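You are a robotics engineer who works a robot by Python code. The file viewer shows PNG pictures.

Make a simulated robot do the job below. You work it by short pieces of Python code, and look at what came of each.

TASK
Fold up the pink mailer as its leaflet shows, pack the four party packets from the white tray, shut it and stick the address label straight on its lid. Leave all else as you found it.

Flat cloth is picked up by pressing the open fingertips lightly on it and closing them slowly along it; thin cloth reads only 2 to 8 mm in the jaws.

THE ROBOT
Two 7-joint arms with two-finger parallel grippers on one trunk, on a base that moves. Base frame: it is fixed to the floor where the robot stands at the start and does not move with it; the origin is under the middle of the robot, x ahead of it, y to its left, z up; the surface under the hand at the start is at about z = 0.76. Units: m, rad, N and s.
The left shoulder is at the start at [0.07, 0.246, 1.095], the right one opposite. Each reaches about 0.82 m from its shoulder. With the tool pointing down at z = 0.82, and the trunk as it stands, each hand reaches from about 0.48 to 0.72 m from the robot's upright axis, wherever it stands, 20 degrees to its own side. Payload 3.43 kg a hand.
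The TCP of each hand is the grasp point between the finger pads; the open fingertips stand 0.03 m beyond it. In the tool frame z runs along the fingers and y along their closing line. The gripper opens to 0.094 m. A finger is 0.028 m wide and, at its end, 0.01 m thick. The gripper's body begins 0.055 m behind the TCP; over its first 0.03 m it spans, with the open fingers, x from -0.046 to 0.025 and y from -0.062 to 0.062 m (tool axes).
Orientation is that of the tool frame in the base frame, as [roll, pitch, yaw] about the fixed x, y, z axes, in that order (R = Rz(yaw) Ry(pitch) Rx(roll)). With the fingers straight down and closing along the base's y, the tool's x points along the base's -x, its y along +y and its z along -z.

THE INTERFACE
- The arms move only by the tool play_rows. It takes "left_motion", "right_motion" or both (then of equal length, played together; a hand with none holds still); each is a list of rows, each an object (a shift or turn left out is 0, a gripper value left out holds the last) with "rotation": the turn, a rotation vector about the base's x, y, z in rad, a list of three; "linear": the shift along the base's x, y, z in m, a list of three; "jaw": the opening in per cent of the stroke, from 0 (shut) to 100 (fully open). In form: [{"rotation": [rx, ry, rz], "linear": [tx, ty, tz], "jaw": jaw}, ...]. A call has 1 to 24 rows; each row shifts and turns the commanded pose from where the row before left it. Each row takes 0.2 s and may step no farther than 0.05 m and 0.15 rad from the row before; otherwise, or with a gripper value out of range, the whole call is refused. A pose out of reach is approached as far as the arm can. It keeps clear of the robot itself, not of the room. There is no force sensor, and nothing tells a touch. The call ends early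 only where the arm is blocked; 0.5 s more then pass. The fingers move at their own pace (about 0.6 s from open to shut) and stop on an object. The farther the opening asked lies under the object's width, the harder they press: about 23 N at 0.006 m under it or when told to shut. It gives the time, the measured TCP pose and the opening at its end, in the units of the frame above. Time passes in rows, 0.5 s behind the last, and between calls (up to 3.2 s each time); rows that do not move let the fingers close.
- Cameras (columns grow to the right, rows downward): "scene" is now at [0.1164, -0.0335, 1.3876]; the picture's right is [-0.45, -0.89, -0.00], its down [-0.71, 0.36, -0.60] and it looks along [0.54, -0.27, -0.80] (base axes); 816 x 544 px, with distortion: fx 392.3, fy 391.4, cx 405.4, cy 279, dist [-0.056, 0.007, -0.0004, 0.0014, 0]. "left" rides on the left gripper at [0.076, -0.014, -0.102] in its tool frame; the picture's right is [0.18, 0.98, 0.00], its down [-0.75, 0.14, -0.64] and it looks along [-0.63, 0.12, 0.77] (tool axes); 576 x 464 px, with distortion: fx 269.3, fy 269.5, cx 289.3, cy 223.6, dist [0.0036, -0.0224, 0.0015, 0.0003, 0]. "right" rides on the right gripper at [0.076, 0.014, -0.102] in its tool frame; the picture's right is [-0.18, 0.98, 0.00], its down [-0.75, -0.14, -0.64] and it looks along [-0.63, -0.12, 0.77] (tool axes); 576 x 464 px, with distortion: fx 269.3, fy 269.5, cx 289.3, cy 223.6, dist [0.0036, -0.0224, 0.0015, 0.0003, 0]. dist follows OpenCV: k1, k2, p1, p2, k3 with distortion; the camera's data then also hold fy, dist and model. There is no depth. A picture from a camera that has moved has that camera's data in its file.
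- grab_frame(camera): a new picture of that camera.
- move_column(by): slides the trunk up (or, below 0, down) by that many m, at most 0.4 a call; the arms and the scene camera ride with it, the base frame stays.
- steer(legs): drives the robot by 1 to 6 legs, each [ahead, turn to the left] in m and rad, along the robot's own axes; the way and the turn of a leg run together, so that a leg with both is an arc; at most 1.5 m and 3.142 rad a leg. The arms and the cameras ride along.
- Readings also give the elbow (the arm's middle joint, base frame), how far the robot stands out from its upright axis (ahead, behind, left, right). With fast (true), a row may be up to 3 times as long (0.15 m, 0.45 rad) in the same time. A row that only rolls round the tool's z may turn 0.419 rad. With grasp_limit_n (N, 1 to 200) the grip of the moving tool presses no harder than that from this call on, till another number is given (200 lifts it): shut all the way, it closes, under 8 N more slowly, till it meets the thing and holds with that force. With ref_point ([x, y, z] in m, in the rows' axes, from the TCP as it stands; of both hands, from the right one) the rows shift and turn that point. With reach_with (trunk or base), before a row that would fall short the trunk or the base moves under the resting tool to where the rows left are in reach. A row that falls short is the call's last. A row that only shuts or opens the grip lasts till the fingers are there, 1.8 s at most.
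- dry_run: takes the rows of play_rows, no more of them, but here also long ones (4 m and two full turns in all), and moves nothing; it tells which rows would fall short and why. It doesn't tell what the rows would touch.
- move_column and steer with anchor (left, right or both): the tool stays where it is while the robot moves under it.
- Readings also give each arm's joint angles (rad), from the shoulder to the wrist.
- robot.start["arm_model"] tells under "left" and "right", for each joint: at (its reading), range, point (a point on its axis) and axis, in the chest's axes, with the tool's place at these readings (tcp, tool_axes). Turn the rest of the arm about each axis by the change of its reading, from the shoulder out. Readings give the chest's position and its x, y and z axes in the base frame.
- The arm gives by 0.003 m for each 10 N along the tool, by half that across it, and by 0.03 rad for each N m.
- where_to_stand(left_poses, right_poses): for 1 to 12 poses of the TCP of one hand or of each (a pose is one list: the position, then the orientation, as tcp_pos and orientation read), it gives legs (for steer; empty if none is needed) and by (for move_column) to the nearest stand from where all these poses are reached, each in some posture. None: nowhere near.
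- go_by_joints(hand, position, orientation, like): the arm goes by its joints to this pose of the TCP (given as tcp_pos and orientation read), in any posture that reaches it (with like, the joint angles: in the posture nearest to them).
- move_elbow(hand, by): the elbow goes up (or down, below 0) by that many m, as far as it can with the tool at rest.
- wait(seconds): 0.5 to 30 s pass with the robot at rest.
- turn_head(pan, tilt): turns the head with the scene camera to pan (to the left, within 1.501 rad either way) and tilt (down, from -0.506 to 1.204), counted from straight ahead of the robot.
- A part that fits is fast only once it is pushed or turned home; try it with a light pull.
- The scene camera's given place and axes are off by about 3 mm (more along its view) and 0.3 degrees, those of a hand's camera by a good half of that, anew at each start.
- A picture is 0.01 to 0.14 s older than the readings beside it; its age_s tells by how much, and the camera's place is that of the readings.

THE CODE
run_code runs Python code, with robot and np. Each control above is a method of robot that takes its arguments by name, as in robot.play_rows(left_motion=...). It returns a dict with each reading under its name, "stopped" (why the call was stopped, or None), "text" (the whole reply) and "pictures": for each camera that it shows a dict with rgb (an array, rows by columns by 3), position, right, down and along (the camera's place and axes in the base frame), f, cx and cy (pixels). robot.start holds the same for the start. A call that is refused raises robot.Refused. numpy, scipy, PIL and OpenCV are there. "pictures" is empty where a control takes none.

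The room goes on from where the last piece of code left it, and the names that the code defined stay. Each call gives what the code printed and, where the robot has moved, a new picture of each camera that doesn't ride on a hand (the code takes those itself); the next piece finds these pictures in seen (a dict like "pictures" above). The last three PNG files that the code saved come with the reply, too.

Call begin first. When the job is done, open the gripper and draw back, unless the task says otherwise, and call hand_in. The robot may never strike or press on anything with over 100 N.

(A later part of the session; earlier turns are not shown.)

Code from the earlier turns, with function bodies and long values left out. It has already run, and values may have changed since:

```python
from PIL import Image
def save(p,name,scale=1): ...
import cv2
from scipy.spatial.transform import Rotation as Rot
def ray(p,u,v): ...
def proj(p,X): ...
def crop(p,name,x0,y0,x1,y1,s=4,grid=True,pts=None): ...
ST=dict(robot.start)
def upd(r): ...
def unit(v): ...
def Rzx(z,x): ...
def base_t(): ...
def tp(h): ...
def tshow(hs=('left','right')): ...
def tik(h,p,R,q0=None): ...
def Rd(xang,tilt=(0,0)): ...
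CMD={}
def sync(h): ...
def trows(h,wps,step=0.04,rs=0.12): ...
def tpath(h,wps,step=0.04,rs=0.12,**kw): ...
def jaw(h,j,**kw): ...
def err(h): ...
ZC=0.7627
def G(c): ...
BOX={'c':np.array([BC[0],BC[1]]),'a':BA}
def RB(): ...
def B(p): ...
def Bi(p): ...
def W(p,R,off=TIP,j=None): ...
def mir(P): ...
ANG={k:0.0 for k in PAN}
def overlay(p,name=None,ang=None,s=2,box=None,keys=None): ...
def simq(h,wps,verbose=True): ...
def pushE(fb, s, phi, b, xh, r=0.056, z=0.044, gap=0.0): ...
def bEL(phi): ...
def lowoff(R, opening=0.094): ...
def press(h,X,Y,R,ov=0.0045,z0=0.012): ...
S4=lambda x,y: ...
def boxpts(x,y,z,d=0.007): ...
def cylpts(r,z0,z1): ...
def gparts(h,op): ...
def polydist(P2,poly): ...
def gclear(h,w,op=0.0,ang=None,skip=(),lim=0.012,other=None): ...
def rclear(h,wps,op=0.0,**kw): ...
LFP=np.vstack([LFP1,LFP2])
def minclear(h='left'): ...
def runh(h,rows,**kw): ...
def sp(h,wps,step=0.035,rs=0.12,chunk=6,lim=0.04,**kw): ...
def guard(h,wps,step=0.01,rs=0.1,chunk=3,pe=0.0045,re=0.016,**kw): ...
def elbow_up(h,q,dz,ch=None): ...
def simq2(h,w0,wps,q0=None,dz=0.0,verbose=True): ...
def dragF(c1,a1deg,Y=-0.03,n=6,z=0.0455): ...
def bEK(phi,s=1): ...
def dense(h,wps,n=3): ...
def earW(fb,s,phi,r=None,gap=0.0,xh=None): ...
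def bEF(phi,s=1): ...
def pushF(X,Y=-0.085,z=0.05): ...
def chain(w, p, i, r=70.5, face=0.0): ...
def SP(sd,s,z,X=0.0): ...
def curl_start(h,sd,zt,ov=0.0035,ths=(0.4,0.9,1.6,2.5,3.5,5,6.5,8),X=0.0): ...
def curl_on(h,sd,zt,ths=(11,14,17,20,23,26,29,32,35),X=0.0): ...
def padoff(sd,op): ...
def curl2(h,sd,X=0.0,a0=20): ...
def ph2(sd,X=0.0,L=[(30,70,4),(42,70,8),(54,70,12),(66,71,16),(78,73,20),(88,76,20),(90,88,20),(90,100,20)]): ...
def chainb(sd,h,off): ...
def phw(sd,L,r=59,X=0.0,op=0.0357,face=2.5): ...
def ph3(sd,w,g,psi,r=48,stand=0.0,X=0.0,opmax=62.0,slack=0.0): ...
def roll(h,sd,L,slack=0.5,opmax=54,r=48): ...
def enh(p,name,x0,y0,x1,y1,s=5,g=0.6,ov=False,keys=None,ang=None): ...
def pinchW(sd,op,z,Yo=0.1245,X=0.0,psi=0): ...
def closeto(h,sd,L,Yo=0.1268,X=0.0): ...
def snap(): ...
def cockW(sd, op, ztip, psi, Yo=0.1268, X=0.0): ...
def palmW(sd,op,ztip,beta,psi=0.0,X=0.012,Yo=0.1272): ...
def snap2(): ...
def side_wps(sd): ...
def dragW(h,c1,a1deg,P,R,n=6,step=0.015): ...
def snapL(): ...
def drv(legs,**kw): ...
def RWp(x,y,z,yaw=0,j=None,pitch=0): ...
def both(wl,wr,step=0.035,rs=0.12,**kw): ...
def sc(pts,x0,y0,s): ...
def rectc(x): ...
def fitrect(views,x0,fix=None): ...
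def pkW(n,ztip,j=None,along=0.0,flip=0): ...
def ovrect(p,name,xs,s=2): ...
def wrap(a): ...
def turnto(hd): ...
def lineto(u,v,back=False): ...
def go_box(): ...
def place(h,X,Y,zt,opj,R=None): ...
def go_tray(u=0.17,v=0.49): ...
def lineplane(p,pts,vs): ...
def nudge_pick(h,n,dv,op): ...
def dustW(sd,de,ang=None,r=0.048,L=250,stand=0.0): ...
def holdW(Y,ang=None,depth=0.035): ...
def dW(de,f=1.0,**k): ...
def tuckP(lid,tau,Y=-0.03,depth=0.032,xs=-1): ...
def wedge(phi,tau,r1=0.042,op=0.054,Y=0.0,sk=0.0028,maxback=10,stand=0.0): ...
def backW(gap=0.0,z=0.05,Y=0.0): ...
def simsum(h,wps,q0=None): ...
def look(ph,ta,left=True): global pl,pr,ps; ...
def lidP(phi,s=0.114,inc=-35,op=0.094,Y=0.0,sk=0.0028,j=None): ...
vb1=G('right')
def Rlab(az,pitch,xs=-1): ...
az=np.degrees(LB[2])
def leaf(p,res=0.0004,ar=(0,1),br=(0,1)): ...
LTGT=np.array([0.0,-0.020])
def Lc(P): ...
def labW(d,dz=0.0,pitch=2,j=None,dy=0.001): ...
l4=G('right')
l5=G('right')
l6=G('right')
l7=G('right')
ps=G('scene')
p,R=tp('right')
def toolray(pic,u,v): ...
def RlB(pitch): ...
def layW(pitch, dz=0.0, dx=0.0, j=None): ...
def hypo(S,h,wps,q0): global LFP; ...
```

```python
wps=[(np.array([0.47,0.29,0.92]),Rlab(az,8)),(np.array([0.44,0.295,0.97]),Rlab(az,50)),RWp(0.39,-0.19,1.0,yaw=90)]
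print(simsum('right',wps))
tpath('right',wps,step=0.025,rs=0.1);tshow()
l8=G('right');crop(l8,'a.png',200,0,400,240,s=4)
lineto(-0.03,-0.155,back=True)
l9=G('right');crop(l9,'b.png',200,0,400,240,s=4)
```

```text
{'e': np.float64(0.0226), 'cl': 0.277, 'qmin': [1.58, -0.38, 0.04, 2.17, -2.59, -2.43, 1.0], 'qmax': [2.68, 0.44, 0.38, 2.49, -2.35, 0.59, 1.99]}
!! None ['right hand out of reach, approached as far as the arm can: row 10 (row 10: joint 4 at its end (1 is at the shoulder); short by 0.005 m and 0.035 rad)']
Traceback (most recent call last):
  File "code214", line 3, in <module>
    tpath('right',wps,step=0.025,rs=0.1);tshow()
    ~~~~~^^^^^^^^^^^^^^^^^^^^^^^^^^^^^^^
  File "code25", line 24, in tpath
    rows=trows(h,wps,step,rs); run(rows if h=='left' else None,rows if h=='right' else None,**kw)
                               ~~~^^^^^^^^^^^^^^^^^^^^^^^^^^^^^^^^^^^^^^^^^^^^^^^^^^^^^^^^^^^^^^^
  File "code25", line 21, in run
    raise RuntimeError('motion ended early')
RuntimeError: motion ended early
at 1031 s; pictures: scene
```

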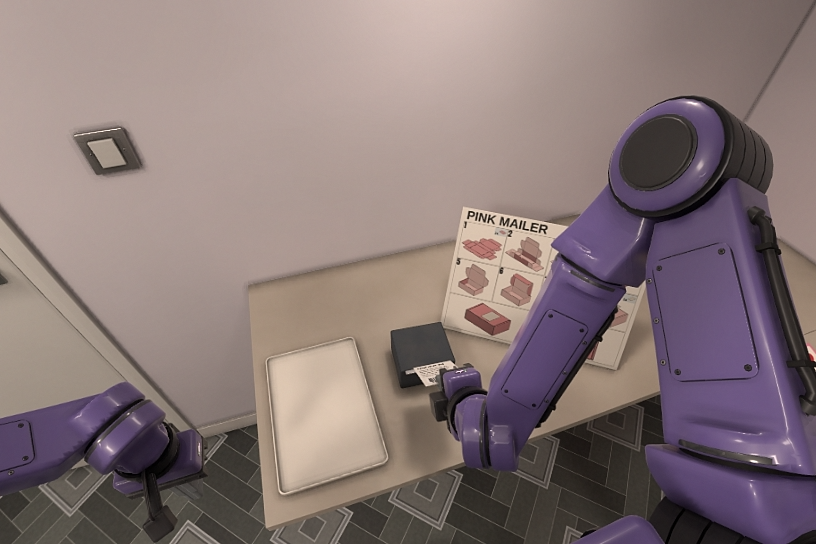

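```python
tshow(['right'])
wps=[(np.array([0.48,0.29,0.985]),Rlab(az,58)),(np.array([0.46,0.295,0.995]),Rlab(az,82)),RWp(0.40,-0.19,1.0,yaw=90)]
s_=simsum('right',wps);print(s_);assert s_['e']<0.002
tpath('right',wps,step=0.02,rs=0.1);tshow()
l8=G('right');crop(l8,'a.png',200,0,400,240,s=4)
```

```text
right tcp [0.4468 0.2942 0.9613] x [-0.09 -1.    0.  ] z [ 0.73 -0.07 -0.68] open 0.0 q [2.23, 0.34, 0.29, 2.51, -2.41, -1.37, 1.51] elb [0.35 0.16 1.39]
{'e': np.float64(0.0002), 'cl': 0.299, 'qmin': [2.5, -0.38, 0.01, 2.2, -2.61, -0.68, 0.97], 'qmax': [2.66, 0.28, 0.23, 2.39, -2.22, 0.61, 1.02]}
left tcp [0.412  0.7052 0.9596] x [-1.   -0.03 -0.  ] z [ 0. -0. -1.] open 0.0001 q [2.08, 0.9, 0.72, 2.23, 1.22, 1.22, -2.28] elb [0.27 0.96 1.32]
right tcp [0.443  0.3083 0.999 ] x [ 0.04 -1.   -0.  ] z [-0. -0. -1.] open 0.0 q [2.48, 0.48, 0.39, 2.2, -0.84, -0.83, -0.38] elb [0.3  0.13 1.43]
at 1034 s; pictures: scene, a.png
```

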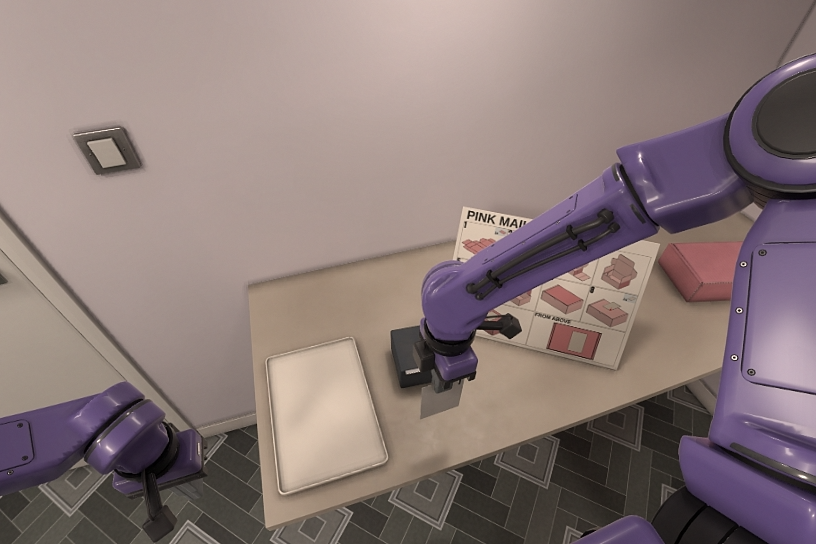

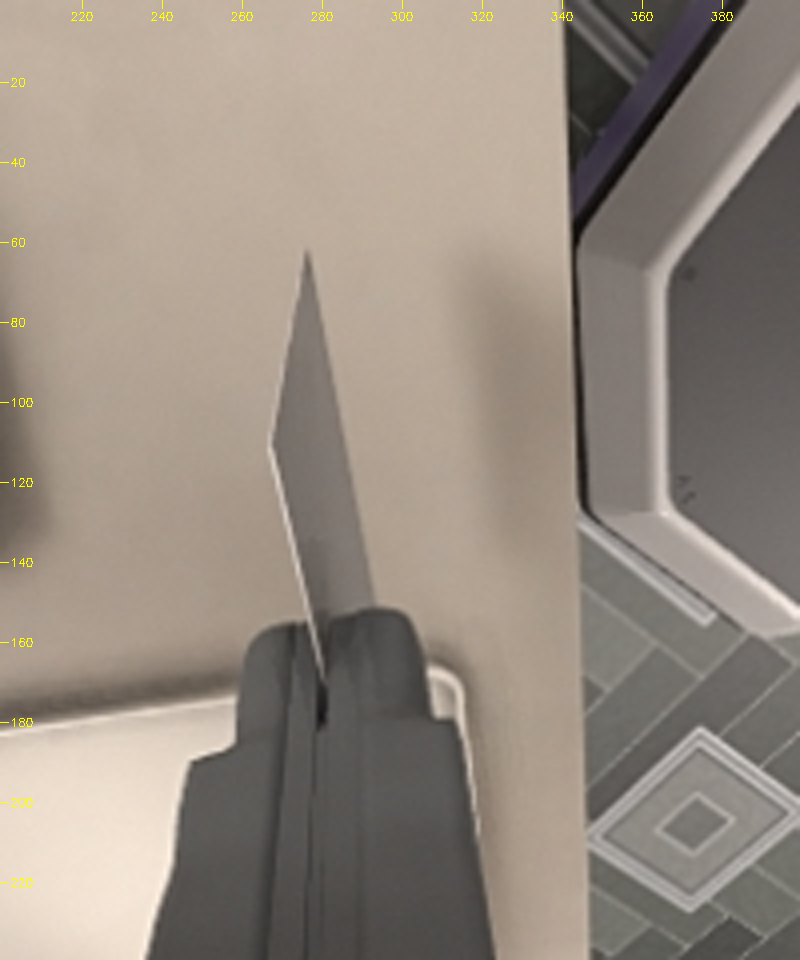

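```python
lineto(-0.03,-0.155,back=True);print(base_t())
turnto(-33.3)
both([RWp(0.36,0.02,0.95)],None)
u0,v0,hd=base_t();print('aim',np.degrees(np.arctan2(-0.303-v0,0.19-u0)))
lineto(0.19,-0.303);print(base_t())
upd(robot.turn_head(pan=-0.05,tilt=1.0));sync('left');sync('right');tshow()
l9=G('right');crop(l9,'b.png',200,0,400,240,s=4)
ps=G('scene');overlay(ps,'a.png',s=2,keys=['F','lid','K','pL','pR'])
```

```text
base (table frame) [ 0.038  0.492 82.135]
base (table frame) [-0.047 -0.14  82.994]
(np.float64(-0.04659680906709103), np.float64(-0.139942085823976), np.float64(82.99442826641098))
base (table frame) [ -0.047  -0.142 -31.597]
aim -34.22243709310579
base (table frame) [ -0.045  -0.148 -34.519]
base (table frame) [  0.191  -0.311 -34.691]
(np.float64(0.19134679570578864), np.float64(-0.311286128462428), np.float64(-34.691102853460116))
left tcp [ 0.4979 -0.4918  0.9492] x [-0.82  0.57  0.  ] z [-0. -0. -1.] open 0.0001 q [1.85, 0.33, 1.02, 2.05, 1.27, 1.23, -1.85] elb [ 0.65 -0.25  1.31]
right tcp [ 0.4088 -0.6973  0.999 ] x [-0.57 -0.82 -0.  ] z [-0.  0. -1.] open 0.0 q [2.48, 0.48, 0.39, 2.19, -0.84, -0.83, -0.38] elb [ 0.18 -0.76  1.43]
at 1053 s; pictures: scene, b.png, a.png
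```

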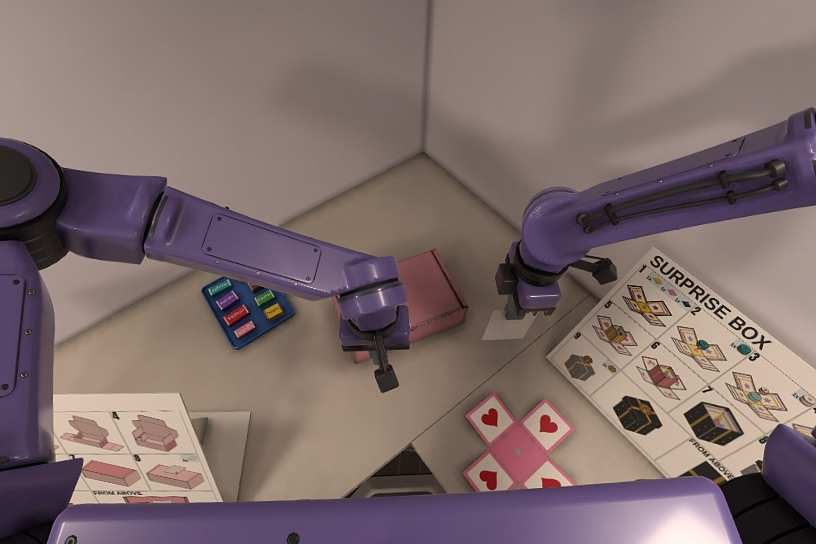

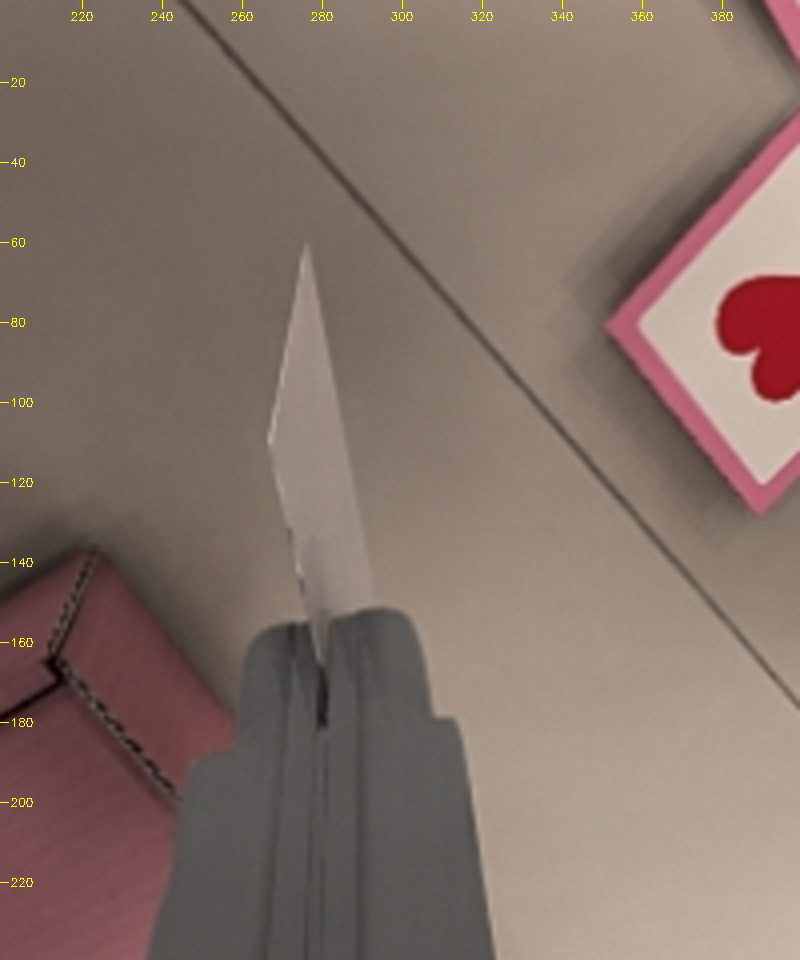

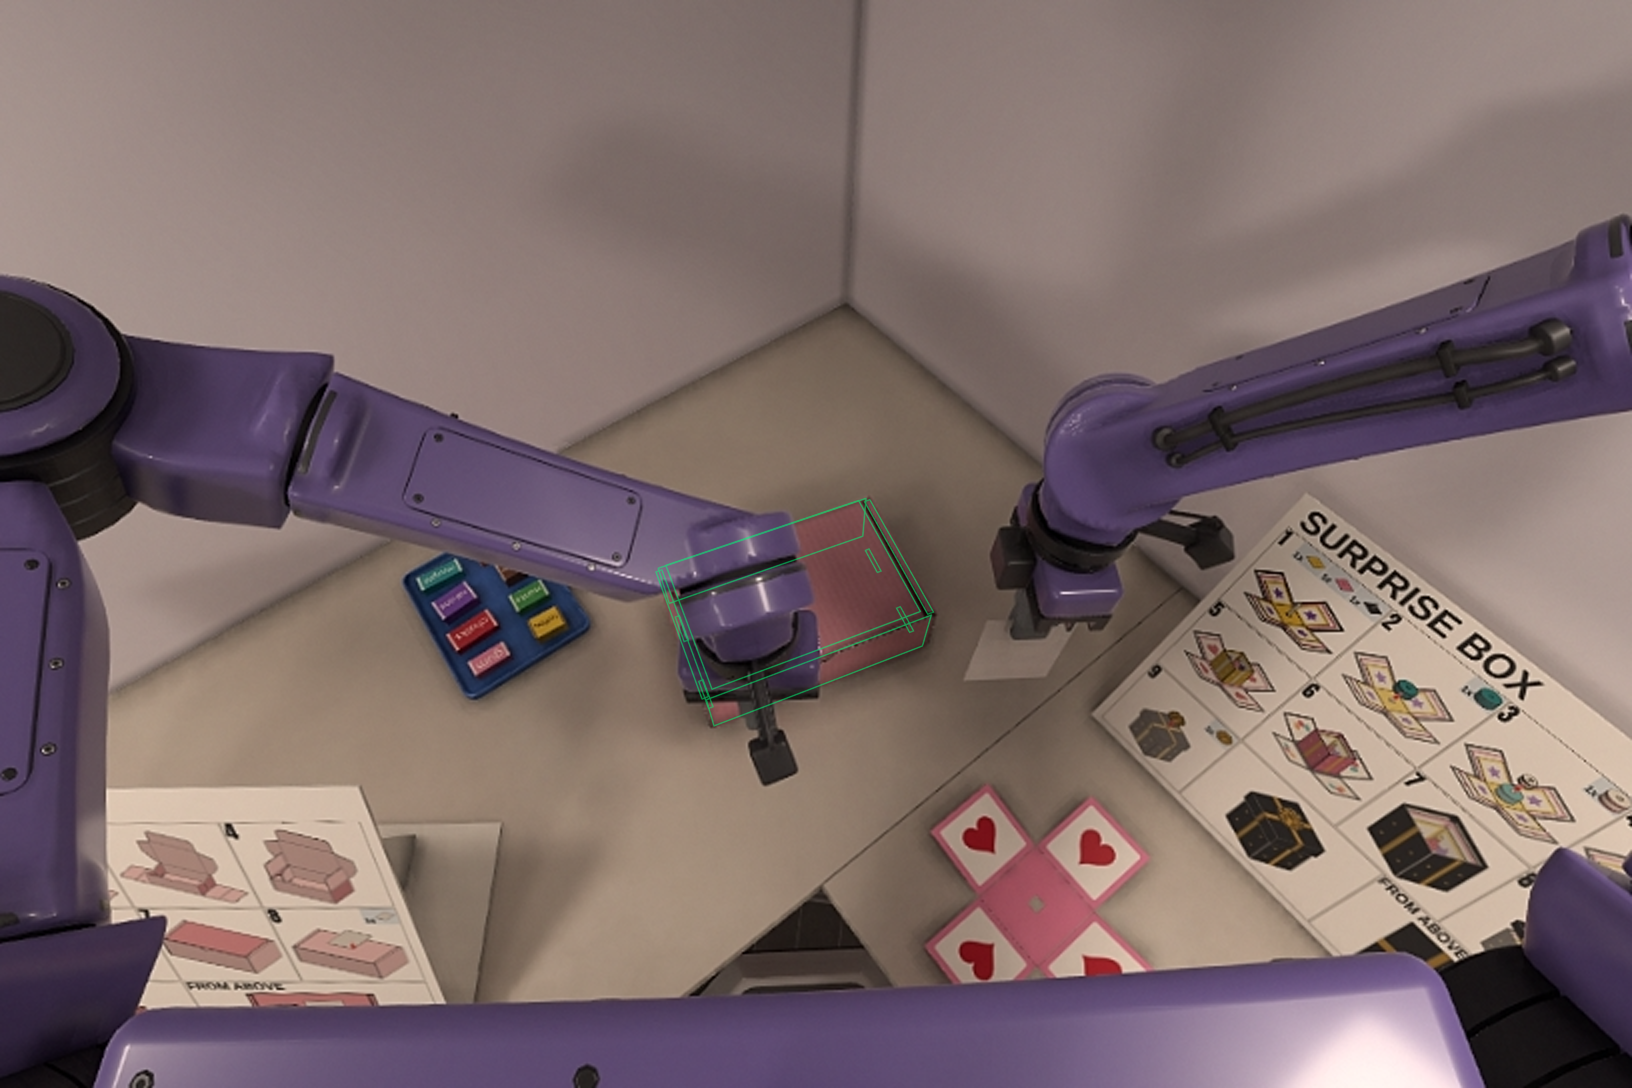

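```python
wl=[W([-0.035,0.0,0.215],Rd(180),j=100)];print(simsum('left',wl),gclear('left',wl[0],0.094,other=(CMD['right'],0)))
tpath('left',wl);tshow(['left'])
vb2=G('left');overlay(vb2,'b.png',s=2,keys=['F','lid','K','pL','pR']);crop(vb2,'c.png',120,0,460,240,s=4)
```

```text
{'e': np.float64(0.0), 'cl': 0.196, 'qmin': [1.84, 0.17, 1.12, 1.51, 1.48, 1.43, -1.99], 'qmax': [1.84, 0.17, 1.12, 1.51, 1.48, 1.43, -1.99]} {}
left tcp [ 0.5804 -0.6043  1.0117] x [-0.97  0.26  0.  ] z [-0.  0. -1.] open 0.0941 q [1.85, 0.16, 1.12, 1.5, 1.48, 1.43, -1.99] elb [ 0.63 -0.29  1.31]
at 1054 s; pictures: scene, b.png, c.png
```

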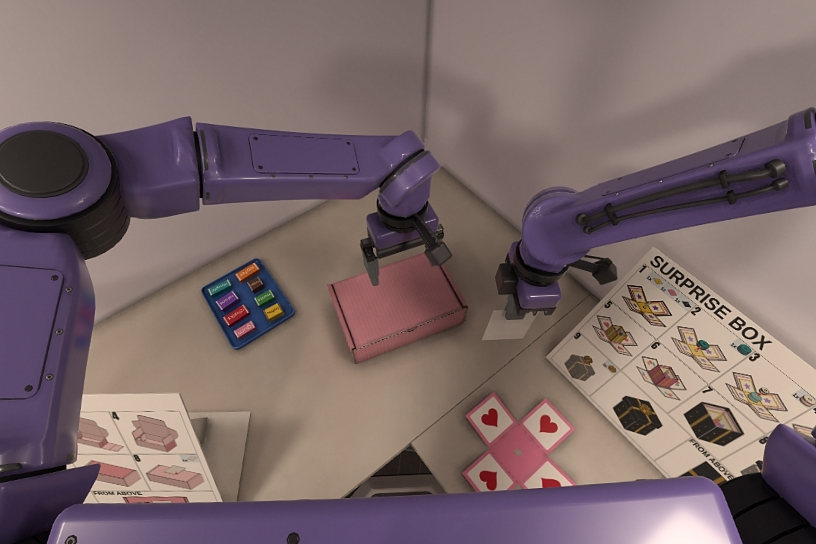

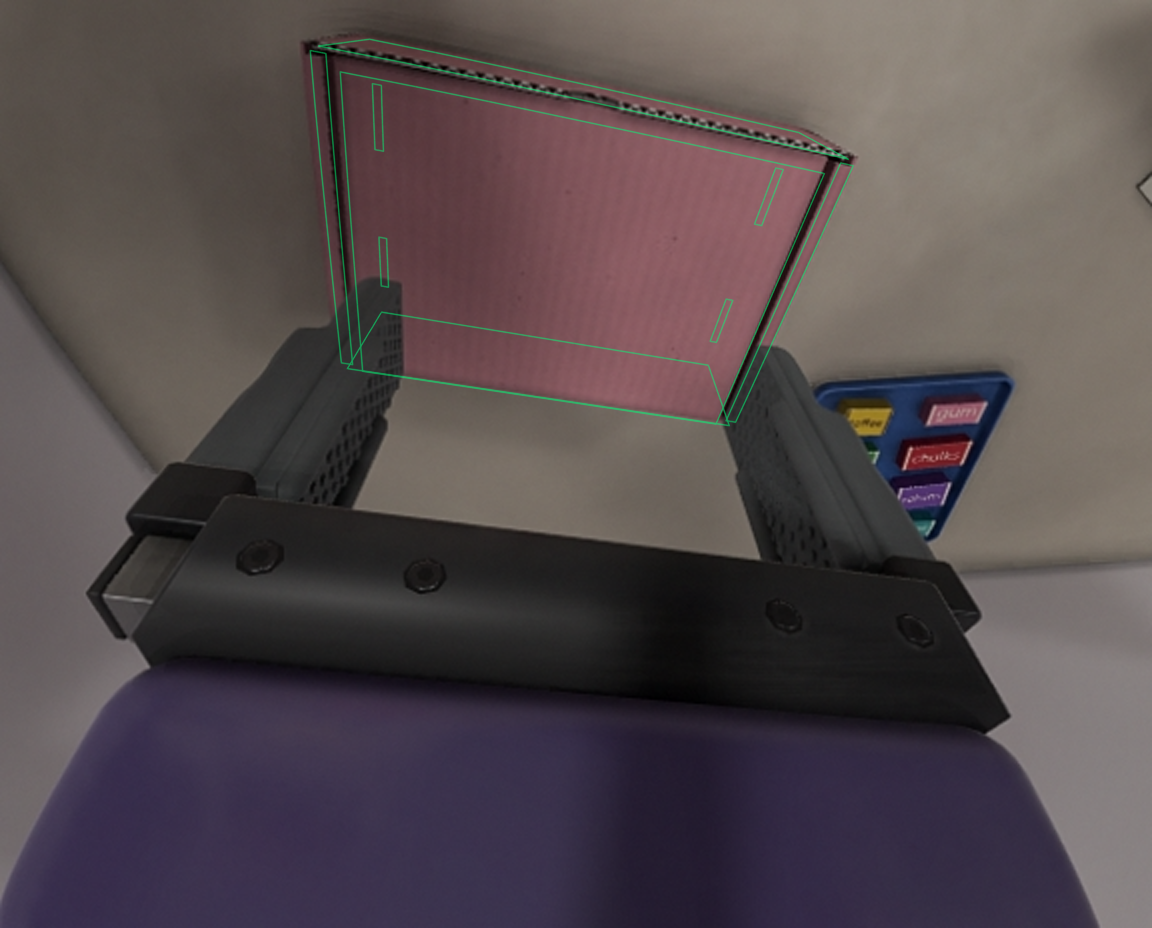

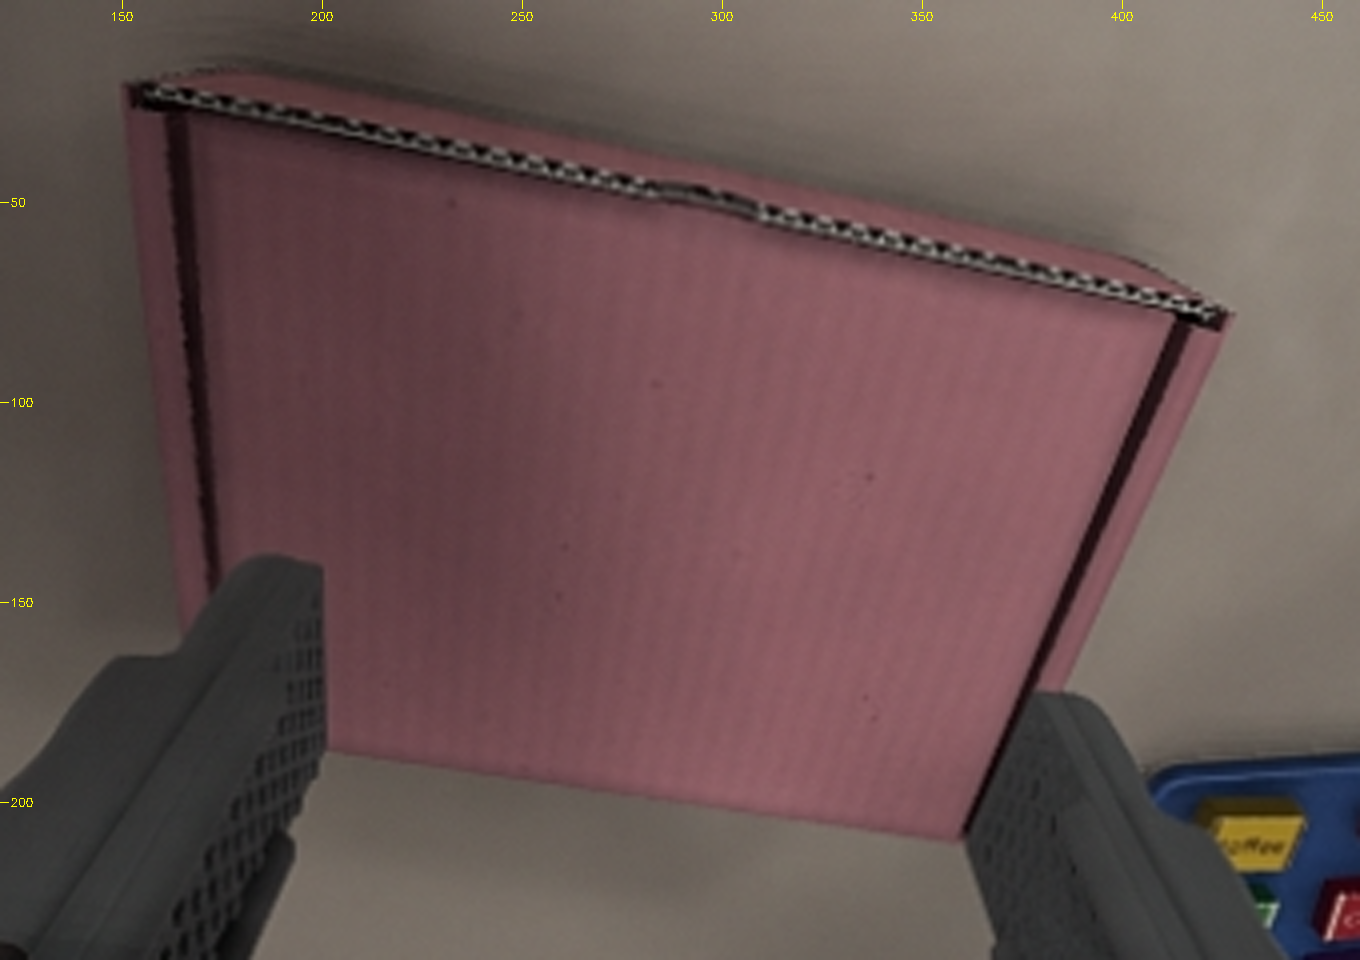

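```python
def obox(p,z=0.0735,res=0.00025,xr=(-0.1,0.1),yr=(-0.14,0.14),slope=0.0):
    xs=np.arange(xr[1],xr[0],-res);ys=np.arange(yr[1],yr[0],-res);X,Y=np.meshgrid(xs,ys,indexing='ij')
    P=RB().apply(np.stack([X,Y,z+slope*X],-1).reshape(-1,3))+[BOX['c'][0],BOX['c'][1],ZC]
    U=proj(p,P).reshape(X.shape+(2,)).astype(np.float32)
    return cv2.remap(p['rgb'],U[...,0],U[...,1],cv2.INTER_CUBIC),xs,ys
def lidedges(p,z=0.0735,xrange=(-0.07,0.03),yrange=(-0.07,0.1),verbose=True):
    im,xs,ys=obox(p,z);g=cv2.GaussianBlur(im.astype(np.float32),(0,0),1.5);out={}
    for nm,y0 in(('gapL',0.1135),('gapR',-0.1135)):
        sel=np.abs(ys-y0)<0.008;P=[]
        for x in np.linspace(*xrange,21):
            i=np.argmin(abs(xs-x));v=g[i-4:i+5,sel,0].mean(0);w=np.clip((v.min()+v.max())/2-v,0,None);P.append((x,(w*ys[sel]).sum()/w.sum()))
        P=np.array(P);k=np.polyfit(P[:,0],P[:,1],1);out[nm]=(k[1],np.degrees(k[0]),np.std(P[:,1]-np.polyval(k,P[:,0])))
    red=(g[...,0]-g[...,1])/(g[...,0]+g[...,1]+1)
    P=[];sel=np.abs(xs-0.081)<0.012
    for y in np.linspace(*yrange,21):
        j=np.argmin(abs(ys-y));v=red[sel,j-4:j+5].mean(1);d=np.abs(np.gradient(v))**2;P.append((y,(d*xs[sel]).sum()/d.sum()))
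    P=np.array(P);k=np.polyfit(P[:,0],P[:,1],1);out['back']=(k[1],-np.degrees(k[0]),np.std(P[:,1]-np.polyval(k,P[:,0])))
    P=[];sel=np.abs(xs+0.079)<0.006
    for y in np.r_[np.linspace(-0.1,-0.025,8),np.linspace(0.025,0.1,8)]:
        j=np.argmin(abs(ys-y));v=red[sel,j-20:j+21].mean(1);w=np.clip((v.min()+v.max())/2-v,0,None);P.append((y,(w*xs[sel]).sum()/w.sum()))
    P=np.array(P);k=np.polyfit(P[:,0],P[:,1],1);out['front']=(k[1],-np.degrees(k[0]),np.std(P[:,1]-np.polyval(k,P[:,0])))
    if verbose: print({k:(round(v[0]*1000,1),round(v[1],2),round(v[2]*1000,2)) for k,v in out.items()})
    return out,im
o2,im=lidedges(vb2);Image.fromarray(im).save('b.png')
o1,im=lidedges(vb1,yrange=(-0.1,0.06));Image.fromarray(im).save('c.png')
```

```text
{'gapL': (np.float64(112.8), np.float64(1.35), np.float64(0.79)), 'gapR': (np.float64(-114.8), np.float64(1.07), np.float64(0.93)), 'back': (np.float64(77.9), np.float64(0.2), np.float64(0.1)), 'front': (np.float64(-79.7), np.float64(0.3), np.float64(0.07))}
{'gapL': (np.float64(110.0), np.float64(0.49), np.float64(0.06)), 'gapR': (np.float64(-115.8), np.float64(-0.24), np.float64(0.08)), 'back': (np.float64(75.1), np.float64(0.14), np.float64(0.14)), 'front': (np.float64(-81.4), np.float64(0.23), np.float64(0.06))}
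at 1054 s; pictures: b.png, c.png
```

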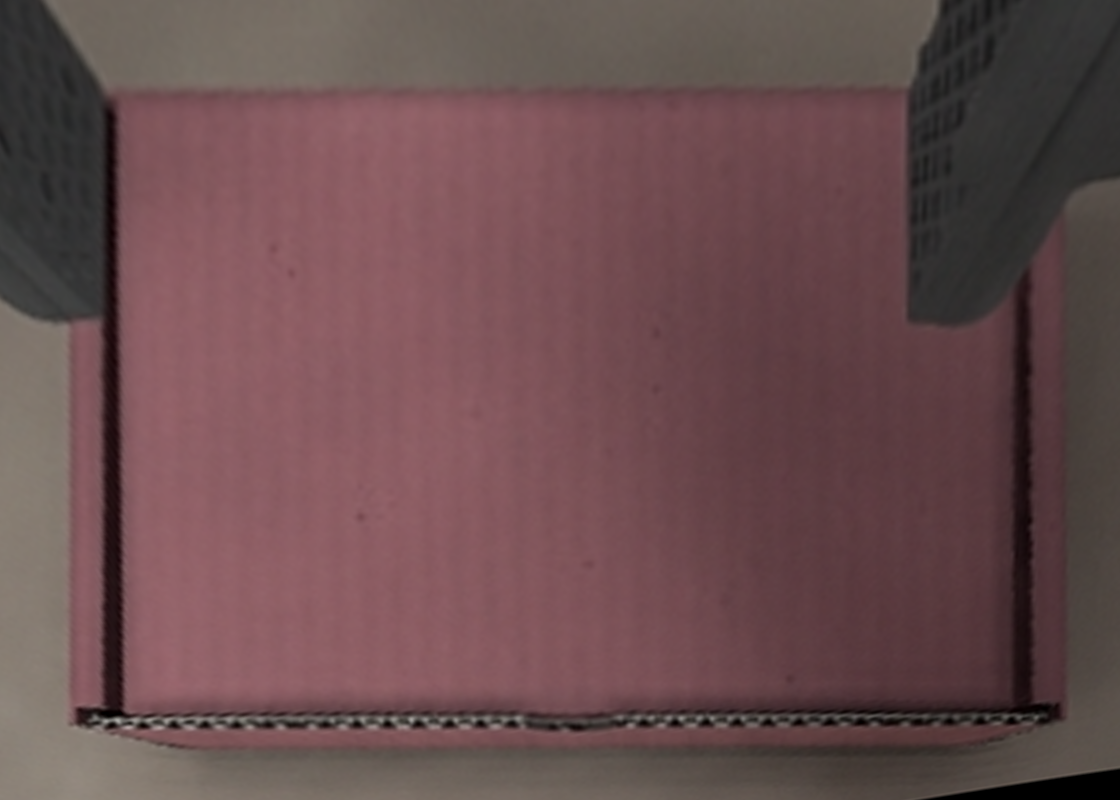

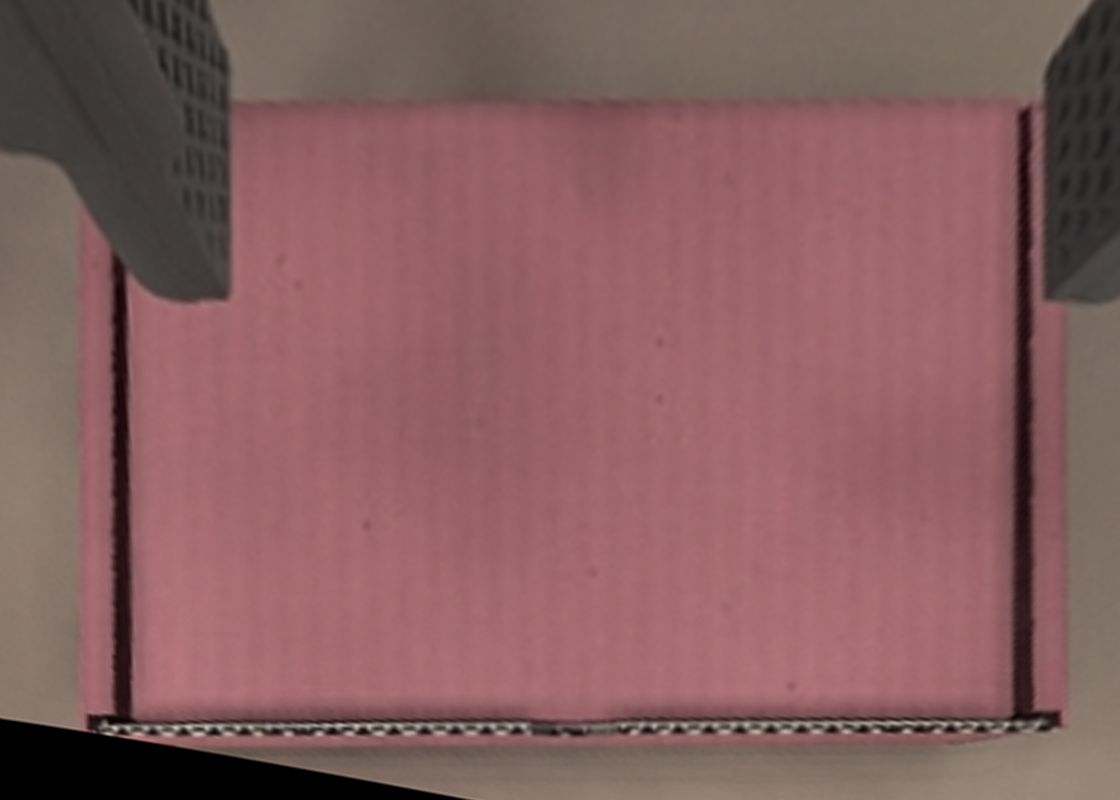

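```python
BOX['c']=B([-0.0012,-0.0017,0])[:2];BOX['a']+=np.radians(0.25);ANG['lid']=92
tpath('left',[W([0.0,0.16,0.2],Rd(180),j=100)])
def layW(pitch,dz=0.0,dx=0.0,j=None,dy=0.0,yaw=0.0):
    return W([LTGT[0]+0.0572+dx,LTGT[1]+dy,0.0745+dz],Rlab(yaw,pitch),np.array([LOFF[0],0,LOFF[1]]),j)
LOFF=np.array([0.001,0.126])
wps=[W([-0.10,-0.09,0.235],Rlab(-5,80),np.zeros(3)),W([-0.075,-0.04,0.205],Rlab(0,50),np.zeros(3)),W([-0.075,-0.02,0.16],Rlab(0,25),np.zeros(3)),layW(10,0.025)]
simq('right',wps)
for w in wps: print(Bi(w[0]+w[1].apply([0,0,0.128])).round(3),gclear('right',w,0,other=(CMD['left'],0.094)))
r=robot.dry_run(right_motion=trows('right',wps,0.04,0.12));print(r['text'][:300])
```

```text
[ 0.494 -0.673  0.998] [ 2.36  0.33  0.53  2.05 -1.01 -0.72 -0.44] e 0.0 clr 0.208 wrist [0.46, -0.66, 1.18] elb [0.24, -0.74, 1.42]
[ 0.531 -0.631  0.968] [ 2.17  0.29  0.58  2.21 -2.38 -0.84  0.8 ] e 0.0 clr 0.22 wrist [0.41, -0.6, 1.11] elb [0.27, -0.75, 1.38]
[ 0.536 -0.612  0.923] [ 1.72  0.32  0.6   2.13 -2.84 -1.51  1.23] e 0.0002 clr 0.196 wrist [0.37, -0.57, 1.0] elb [0.3, -0.77, 1.26]
[ 0.544 -0.613  0.884] [ 1.56  0.07  0.43  1.89 -2.84 -1.89  1.66] e 0.0002 clr 0.168 wrist [0.36, -0.57, 0.92] elb [0.34, -0.72, 1.21]
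[-0.078 -0.092  0.109] {}
[ 0.007 -0.04   0.107] {}
[ 0.041 -0.02   0.106] {}
[ 0.059 -0.019  0.099] {}
every row is in reach
at 1056 s; pictures: scene
```

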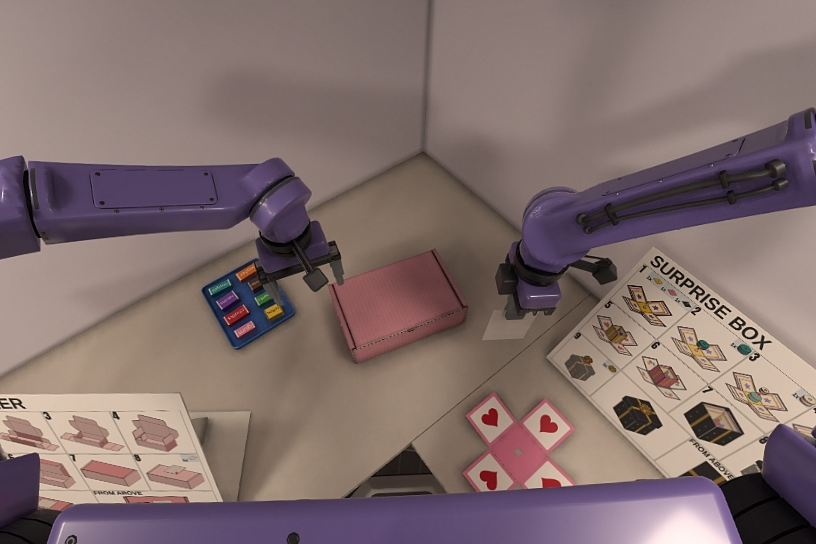

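```python
tpath('right',wps,step=0.02,rs=0.09);print(err('right'));tshow(['right'])
wl=[W([-0.035,-0.02,0.205],Rd(180),j=100)];print(gclear('left',wl[0],0.094,other=(CMD['right'],0)))
tpath('left',wl)
vb3=G('left');save(vb3,'b.png',2)
pr=G('right');overlay(pr,'c.png',s=2,keys=['F','lid','K','pL','pR'])
```

```text
(array([-0.0025,  0.0032, -0.0002]), array([ 0.001, -0.002, -0.001]))
right tcp [ 0.5414 -0.6098  0.8839] x [-0.25 -0.97 -0.  ] z [ 0.95 -0.25 -0.17] open 0.0 q [1.55, 0.09, 0.45, 1.9, -2.86, -1.89, 1.63] elb [ 0.34 -0.73  1.21]
{}
at 1062 s; pictures: scene, b.png, c.png
```

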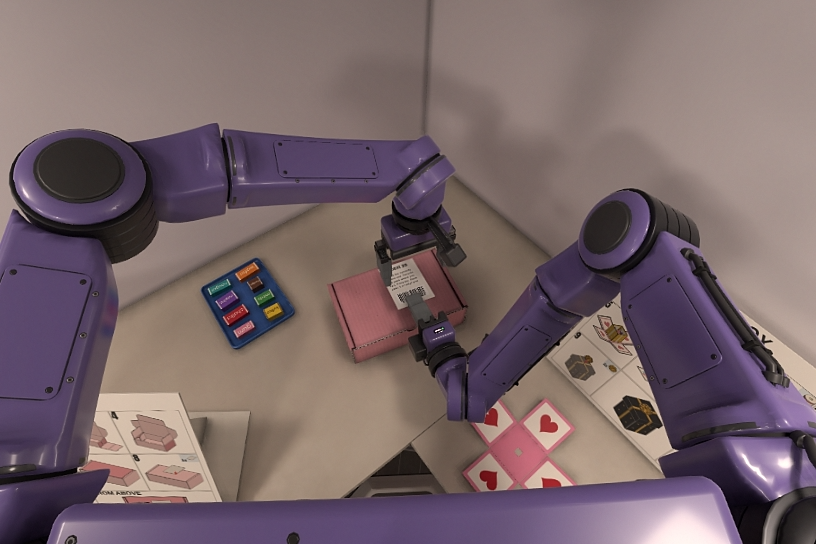

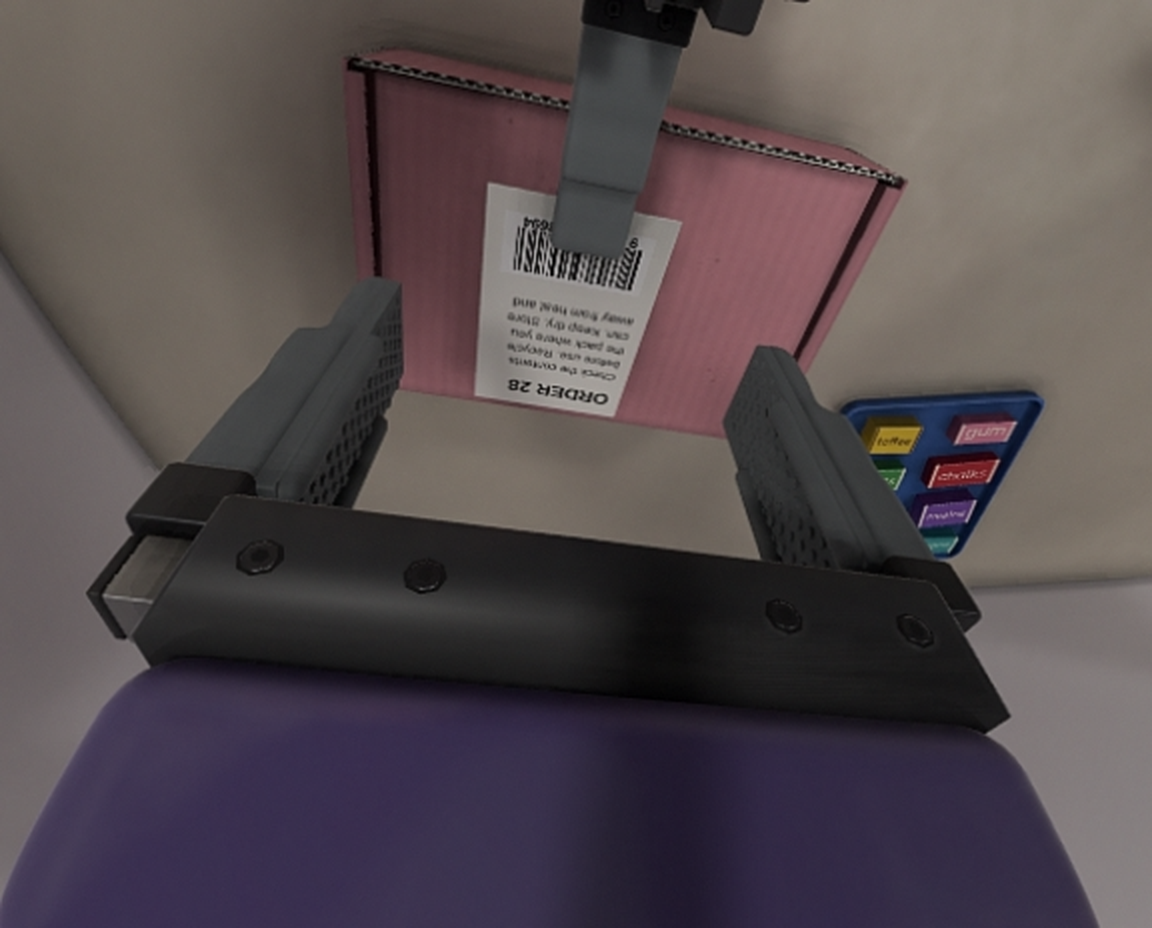

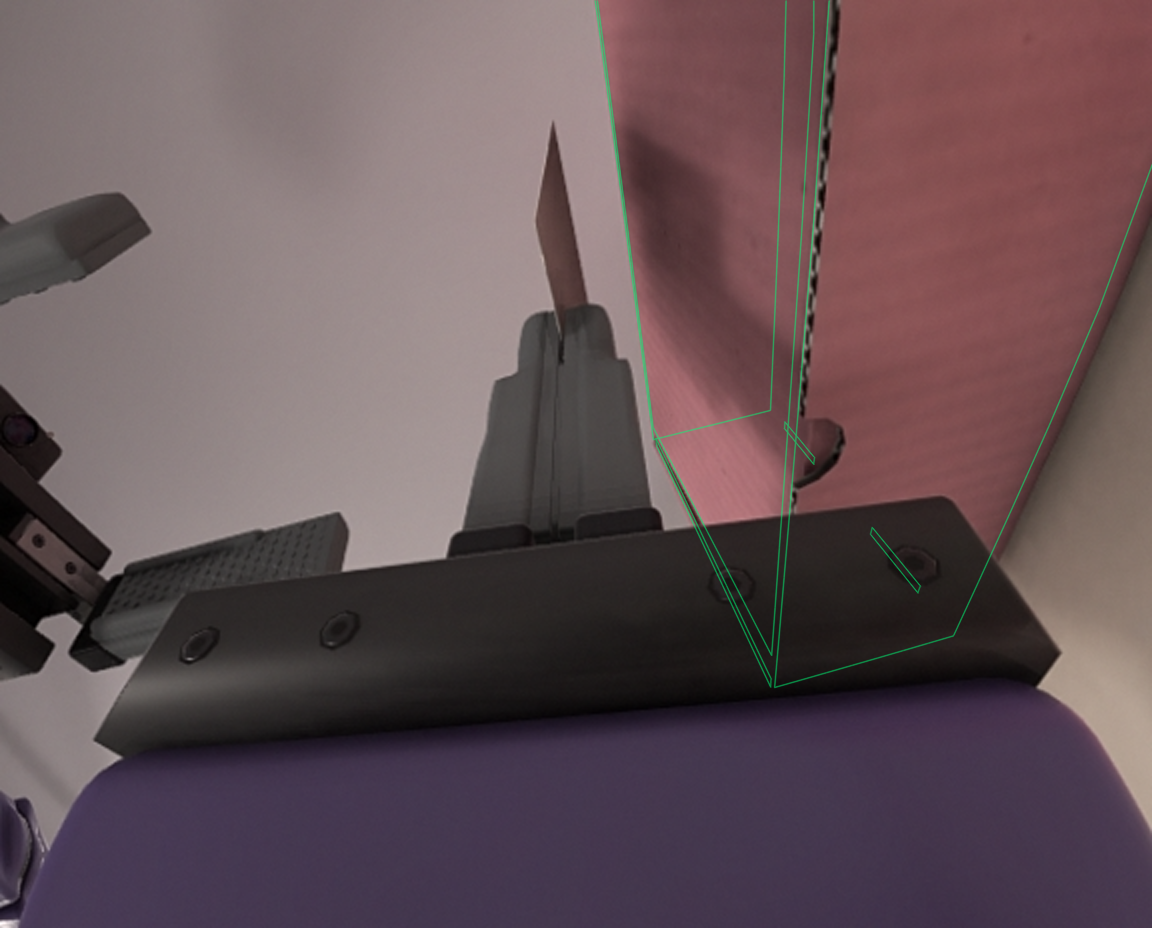

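```python
c0=CMD['right'];upd(robot.move_elbow(hand='right',by=-0.025));sync('right');tshow(['right'])
def labfit(p,plane=None,name=None):
    # rectify on the label's plane (z = z0 + slope*X in box frame) and fit its four edges
    if plane is None:
        P,R=tp('right');a=Bi(P+R.apply([0,0,0.02]));b=Bi(P+R.apply([0,0,0.126]));sl=(b[2]-a[2])/(b[0]-a[0]);z0=a[2]-sl*a[0]
    else: z0,sl=plane
    im,xs,ys=obox(p,z0,slope=sl);g=cv2.GaussianBlur(im.astype(np.float32),(0,0),1.0);v=g[...,1];out={}
    def edge(prof,co,sign):
        d=np.clip(sign*np.gradient(prof),0,None);k=np.argmax(d);s=slice(max(0,k-6),k+7);return (d[s]**2*co[s]).sum()/(d[s]**2).sum()
    for nm,y0,sg in(('L',LTGT[1]+0.038,1),('R',LTGT[1]-0.038,-1)):
        sel=np.abs(ys-y0)<0.009;Q=np.array([(x,edge(v[np.argmin(abs(xs-x))+np.arange(-4,5)][:,sel].mean(0),ys[sel],sg)) for x in np.linspace(-0.045,0.045,19)])
        k=np.polyfit(Q[:,0],Q[:,1],1);out[nm]=(k[1],np.degrees(k[0]),np.std(Q[:,1]-np.polyval(k,Q[:,0])))
    for nm,x0,sg in(('far',0.057,1),('near',-0.057,-1)):
        sel=np.abs(xs-x0)<0.009;Q=np.array([(y,edge(v[sel][:,np.argmin(abs(ys-y-LTGT[1]))+np.arange(-4,5)].mean(1),xs[sel],sg)) for y in np.r_[np.linspace(-0.032,-0.022,5),np.linspace(0.022,0.032,5)]])
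        k=np.polyfit(Q[:,0],Q[:,1],1);out[nm]=(k[1],-np.degrees(k[0]),np.std(Q[:,1]-np.polyval(k,Q[:,0])))
    print('plane',round(z0,4),round(sl,3),{k:(round(float(v_[0])*1000,1),round(float(v_[1]),2),round(float(v_[2])*1000,2)) for k,v_ in out.items()})
    print(' centre',round((out['far'][0]+out['near'][0])*500,1),round((out['L'][0]+out['R'][0])*500,1),'size',round((out['far'][0]-out['near'][0])*1000,1),round((out['L'][0]-out['R'][0])*1000,1),'ang',round((out['L'][1]+out['R'][1])/2,2))
    if name: Image.fromarray(im).save(name)
    return out
tpath('right',[layW(9,0.008)],step=0.004);print(err('right'));tshow(['right'])
vb4=G('left');labfit(vb4,name='b.png');_=lidedges(vb4,xrange=(-0.07,-0.01),yrange=(0.03,0.07))
pr=G('right');overlay(pr,'c.png',s=4,box=(200,0,450,260),keys=['F','lid','K'])
```

```text
right tcp [ 0.5414 -0.6098  0.884 ] x [-0.26 -0.97 -0.  ] z [ 0.95 -0.25 -0.17] open 0.0 q [1.55, 0.1, 0.46, 1.9, -2.86, -1.88, 1.62] elb [ 0.34 -0.73  1.21]
(array([ 0.0026, -0.0025, -0.0007]), array([ 0.   , -0.003,  0.002]))
right tcp [ 0.5462 -0.6154  0.8642] x [-0.25 -0.97 -0.  ] z [ 0.96 -0.25 -0.15] open 0.0 q [1.53, -0.04, 0.35, 1.81, -2.77, -1.93, 1.78] elb [ 0.35 -0.7   1.2 ]
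plane 0.0915 -0.155 {'L': (13.2, -0.33, 0.03), 'R': (-62.5, -0.27, 0.06), 'far': (57.1, 3.36, 3.75), 'near': (-52.1, -0.33, 0.09)}
 centre 2.5 -24.7 size 109.2 75.8 ang -0.3
{'gapL': (np.float64(112.5), np.float64(0.01), np.float64(0.04)), 'gapR': (np.float64(-114.3), np.float64(-0.31), np.float64(0.08)), 'back': (np.float64(77.2), np.float64(-0.25), np.float64(0.08)), 'front': (np.float64(-79.6), np.float64(-0.04), np.float64(0.36))}
at 1064 s; pictures: scene, b.png, c.png
```

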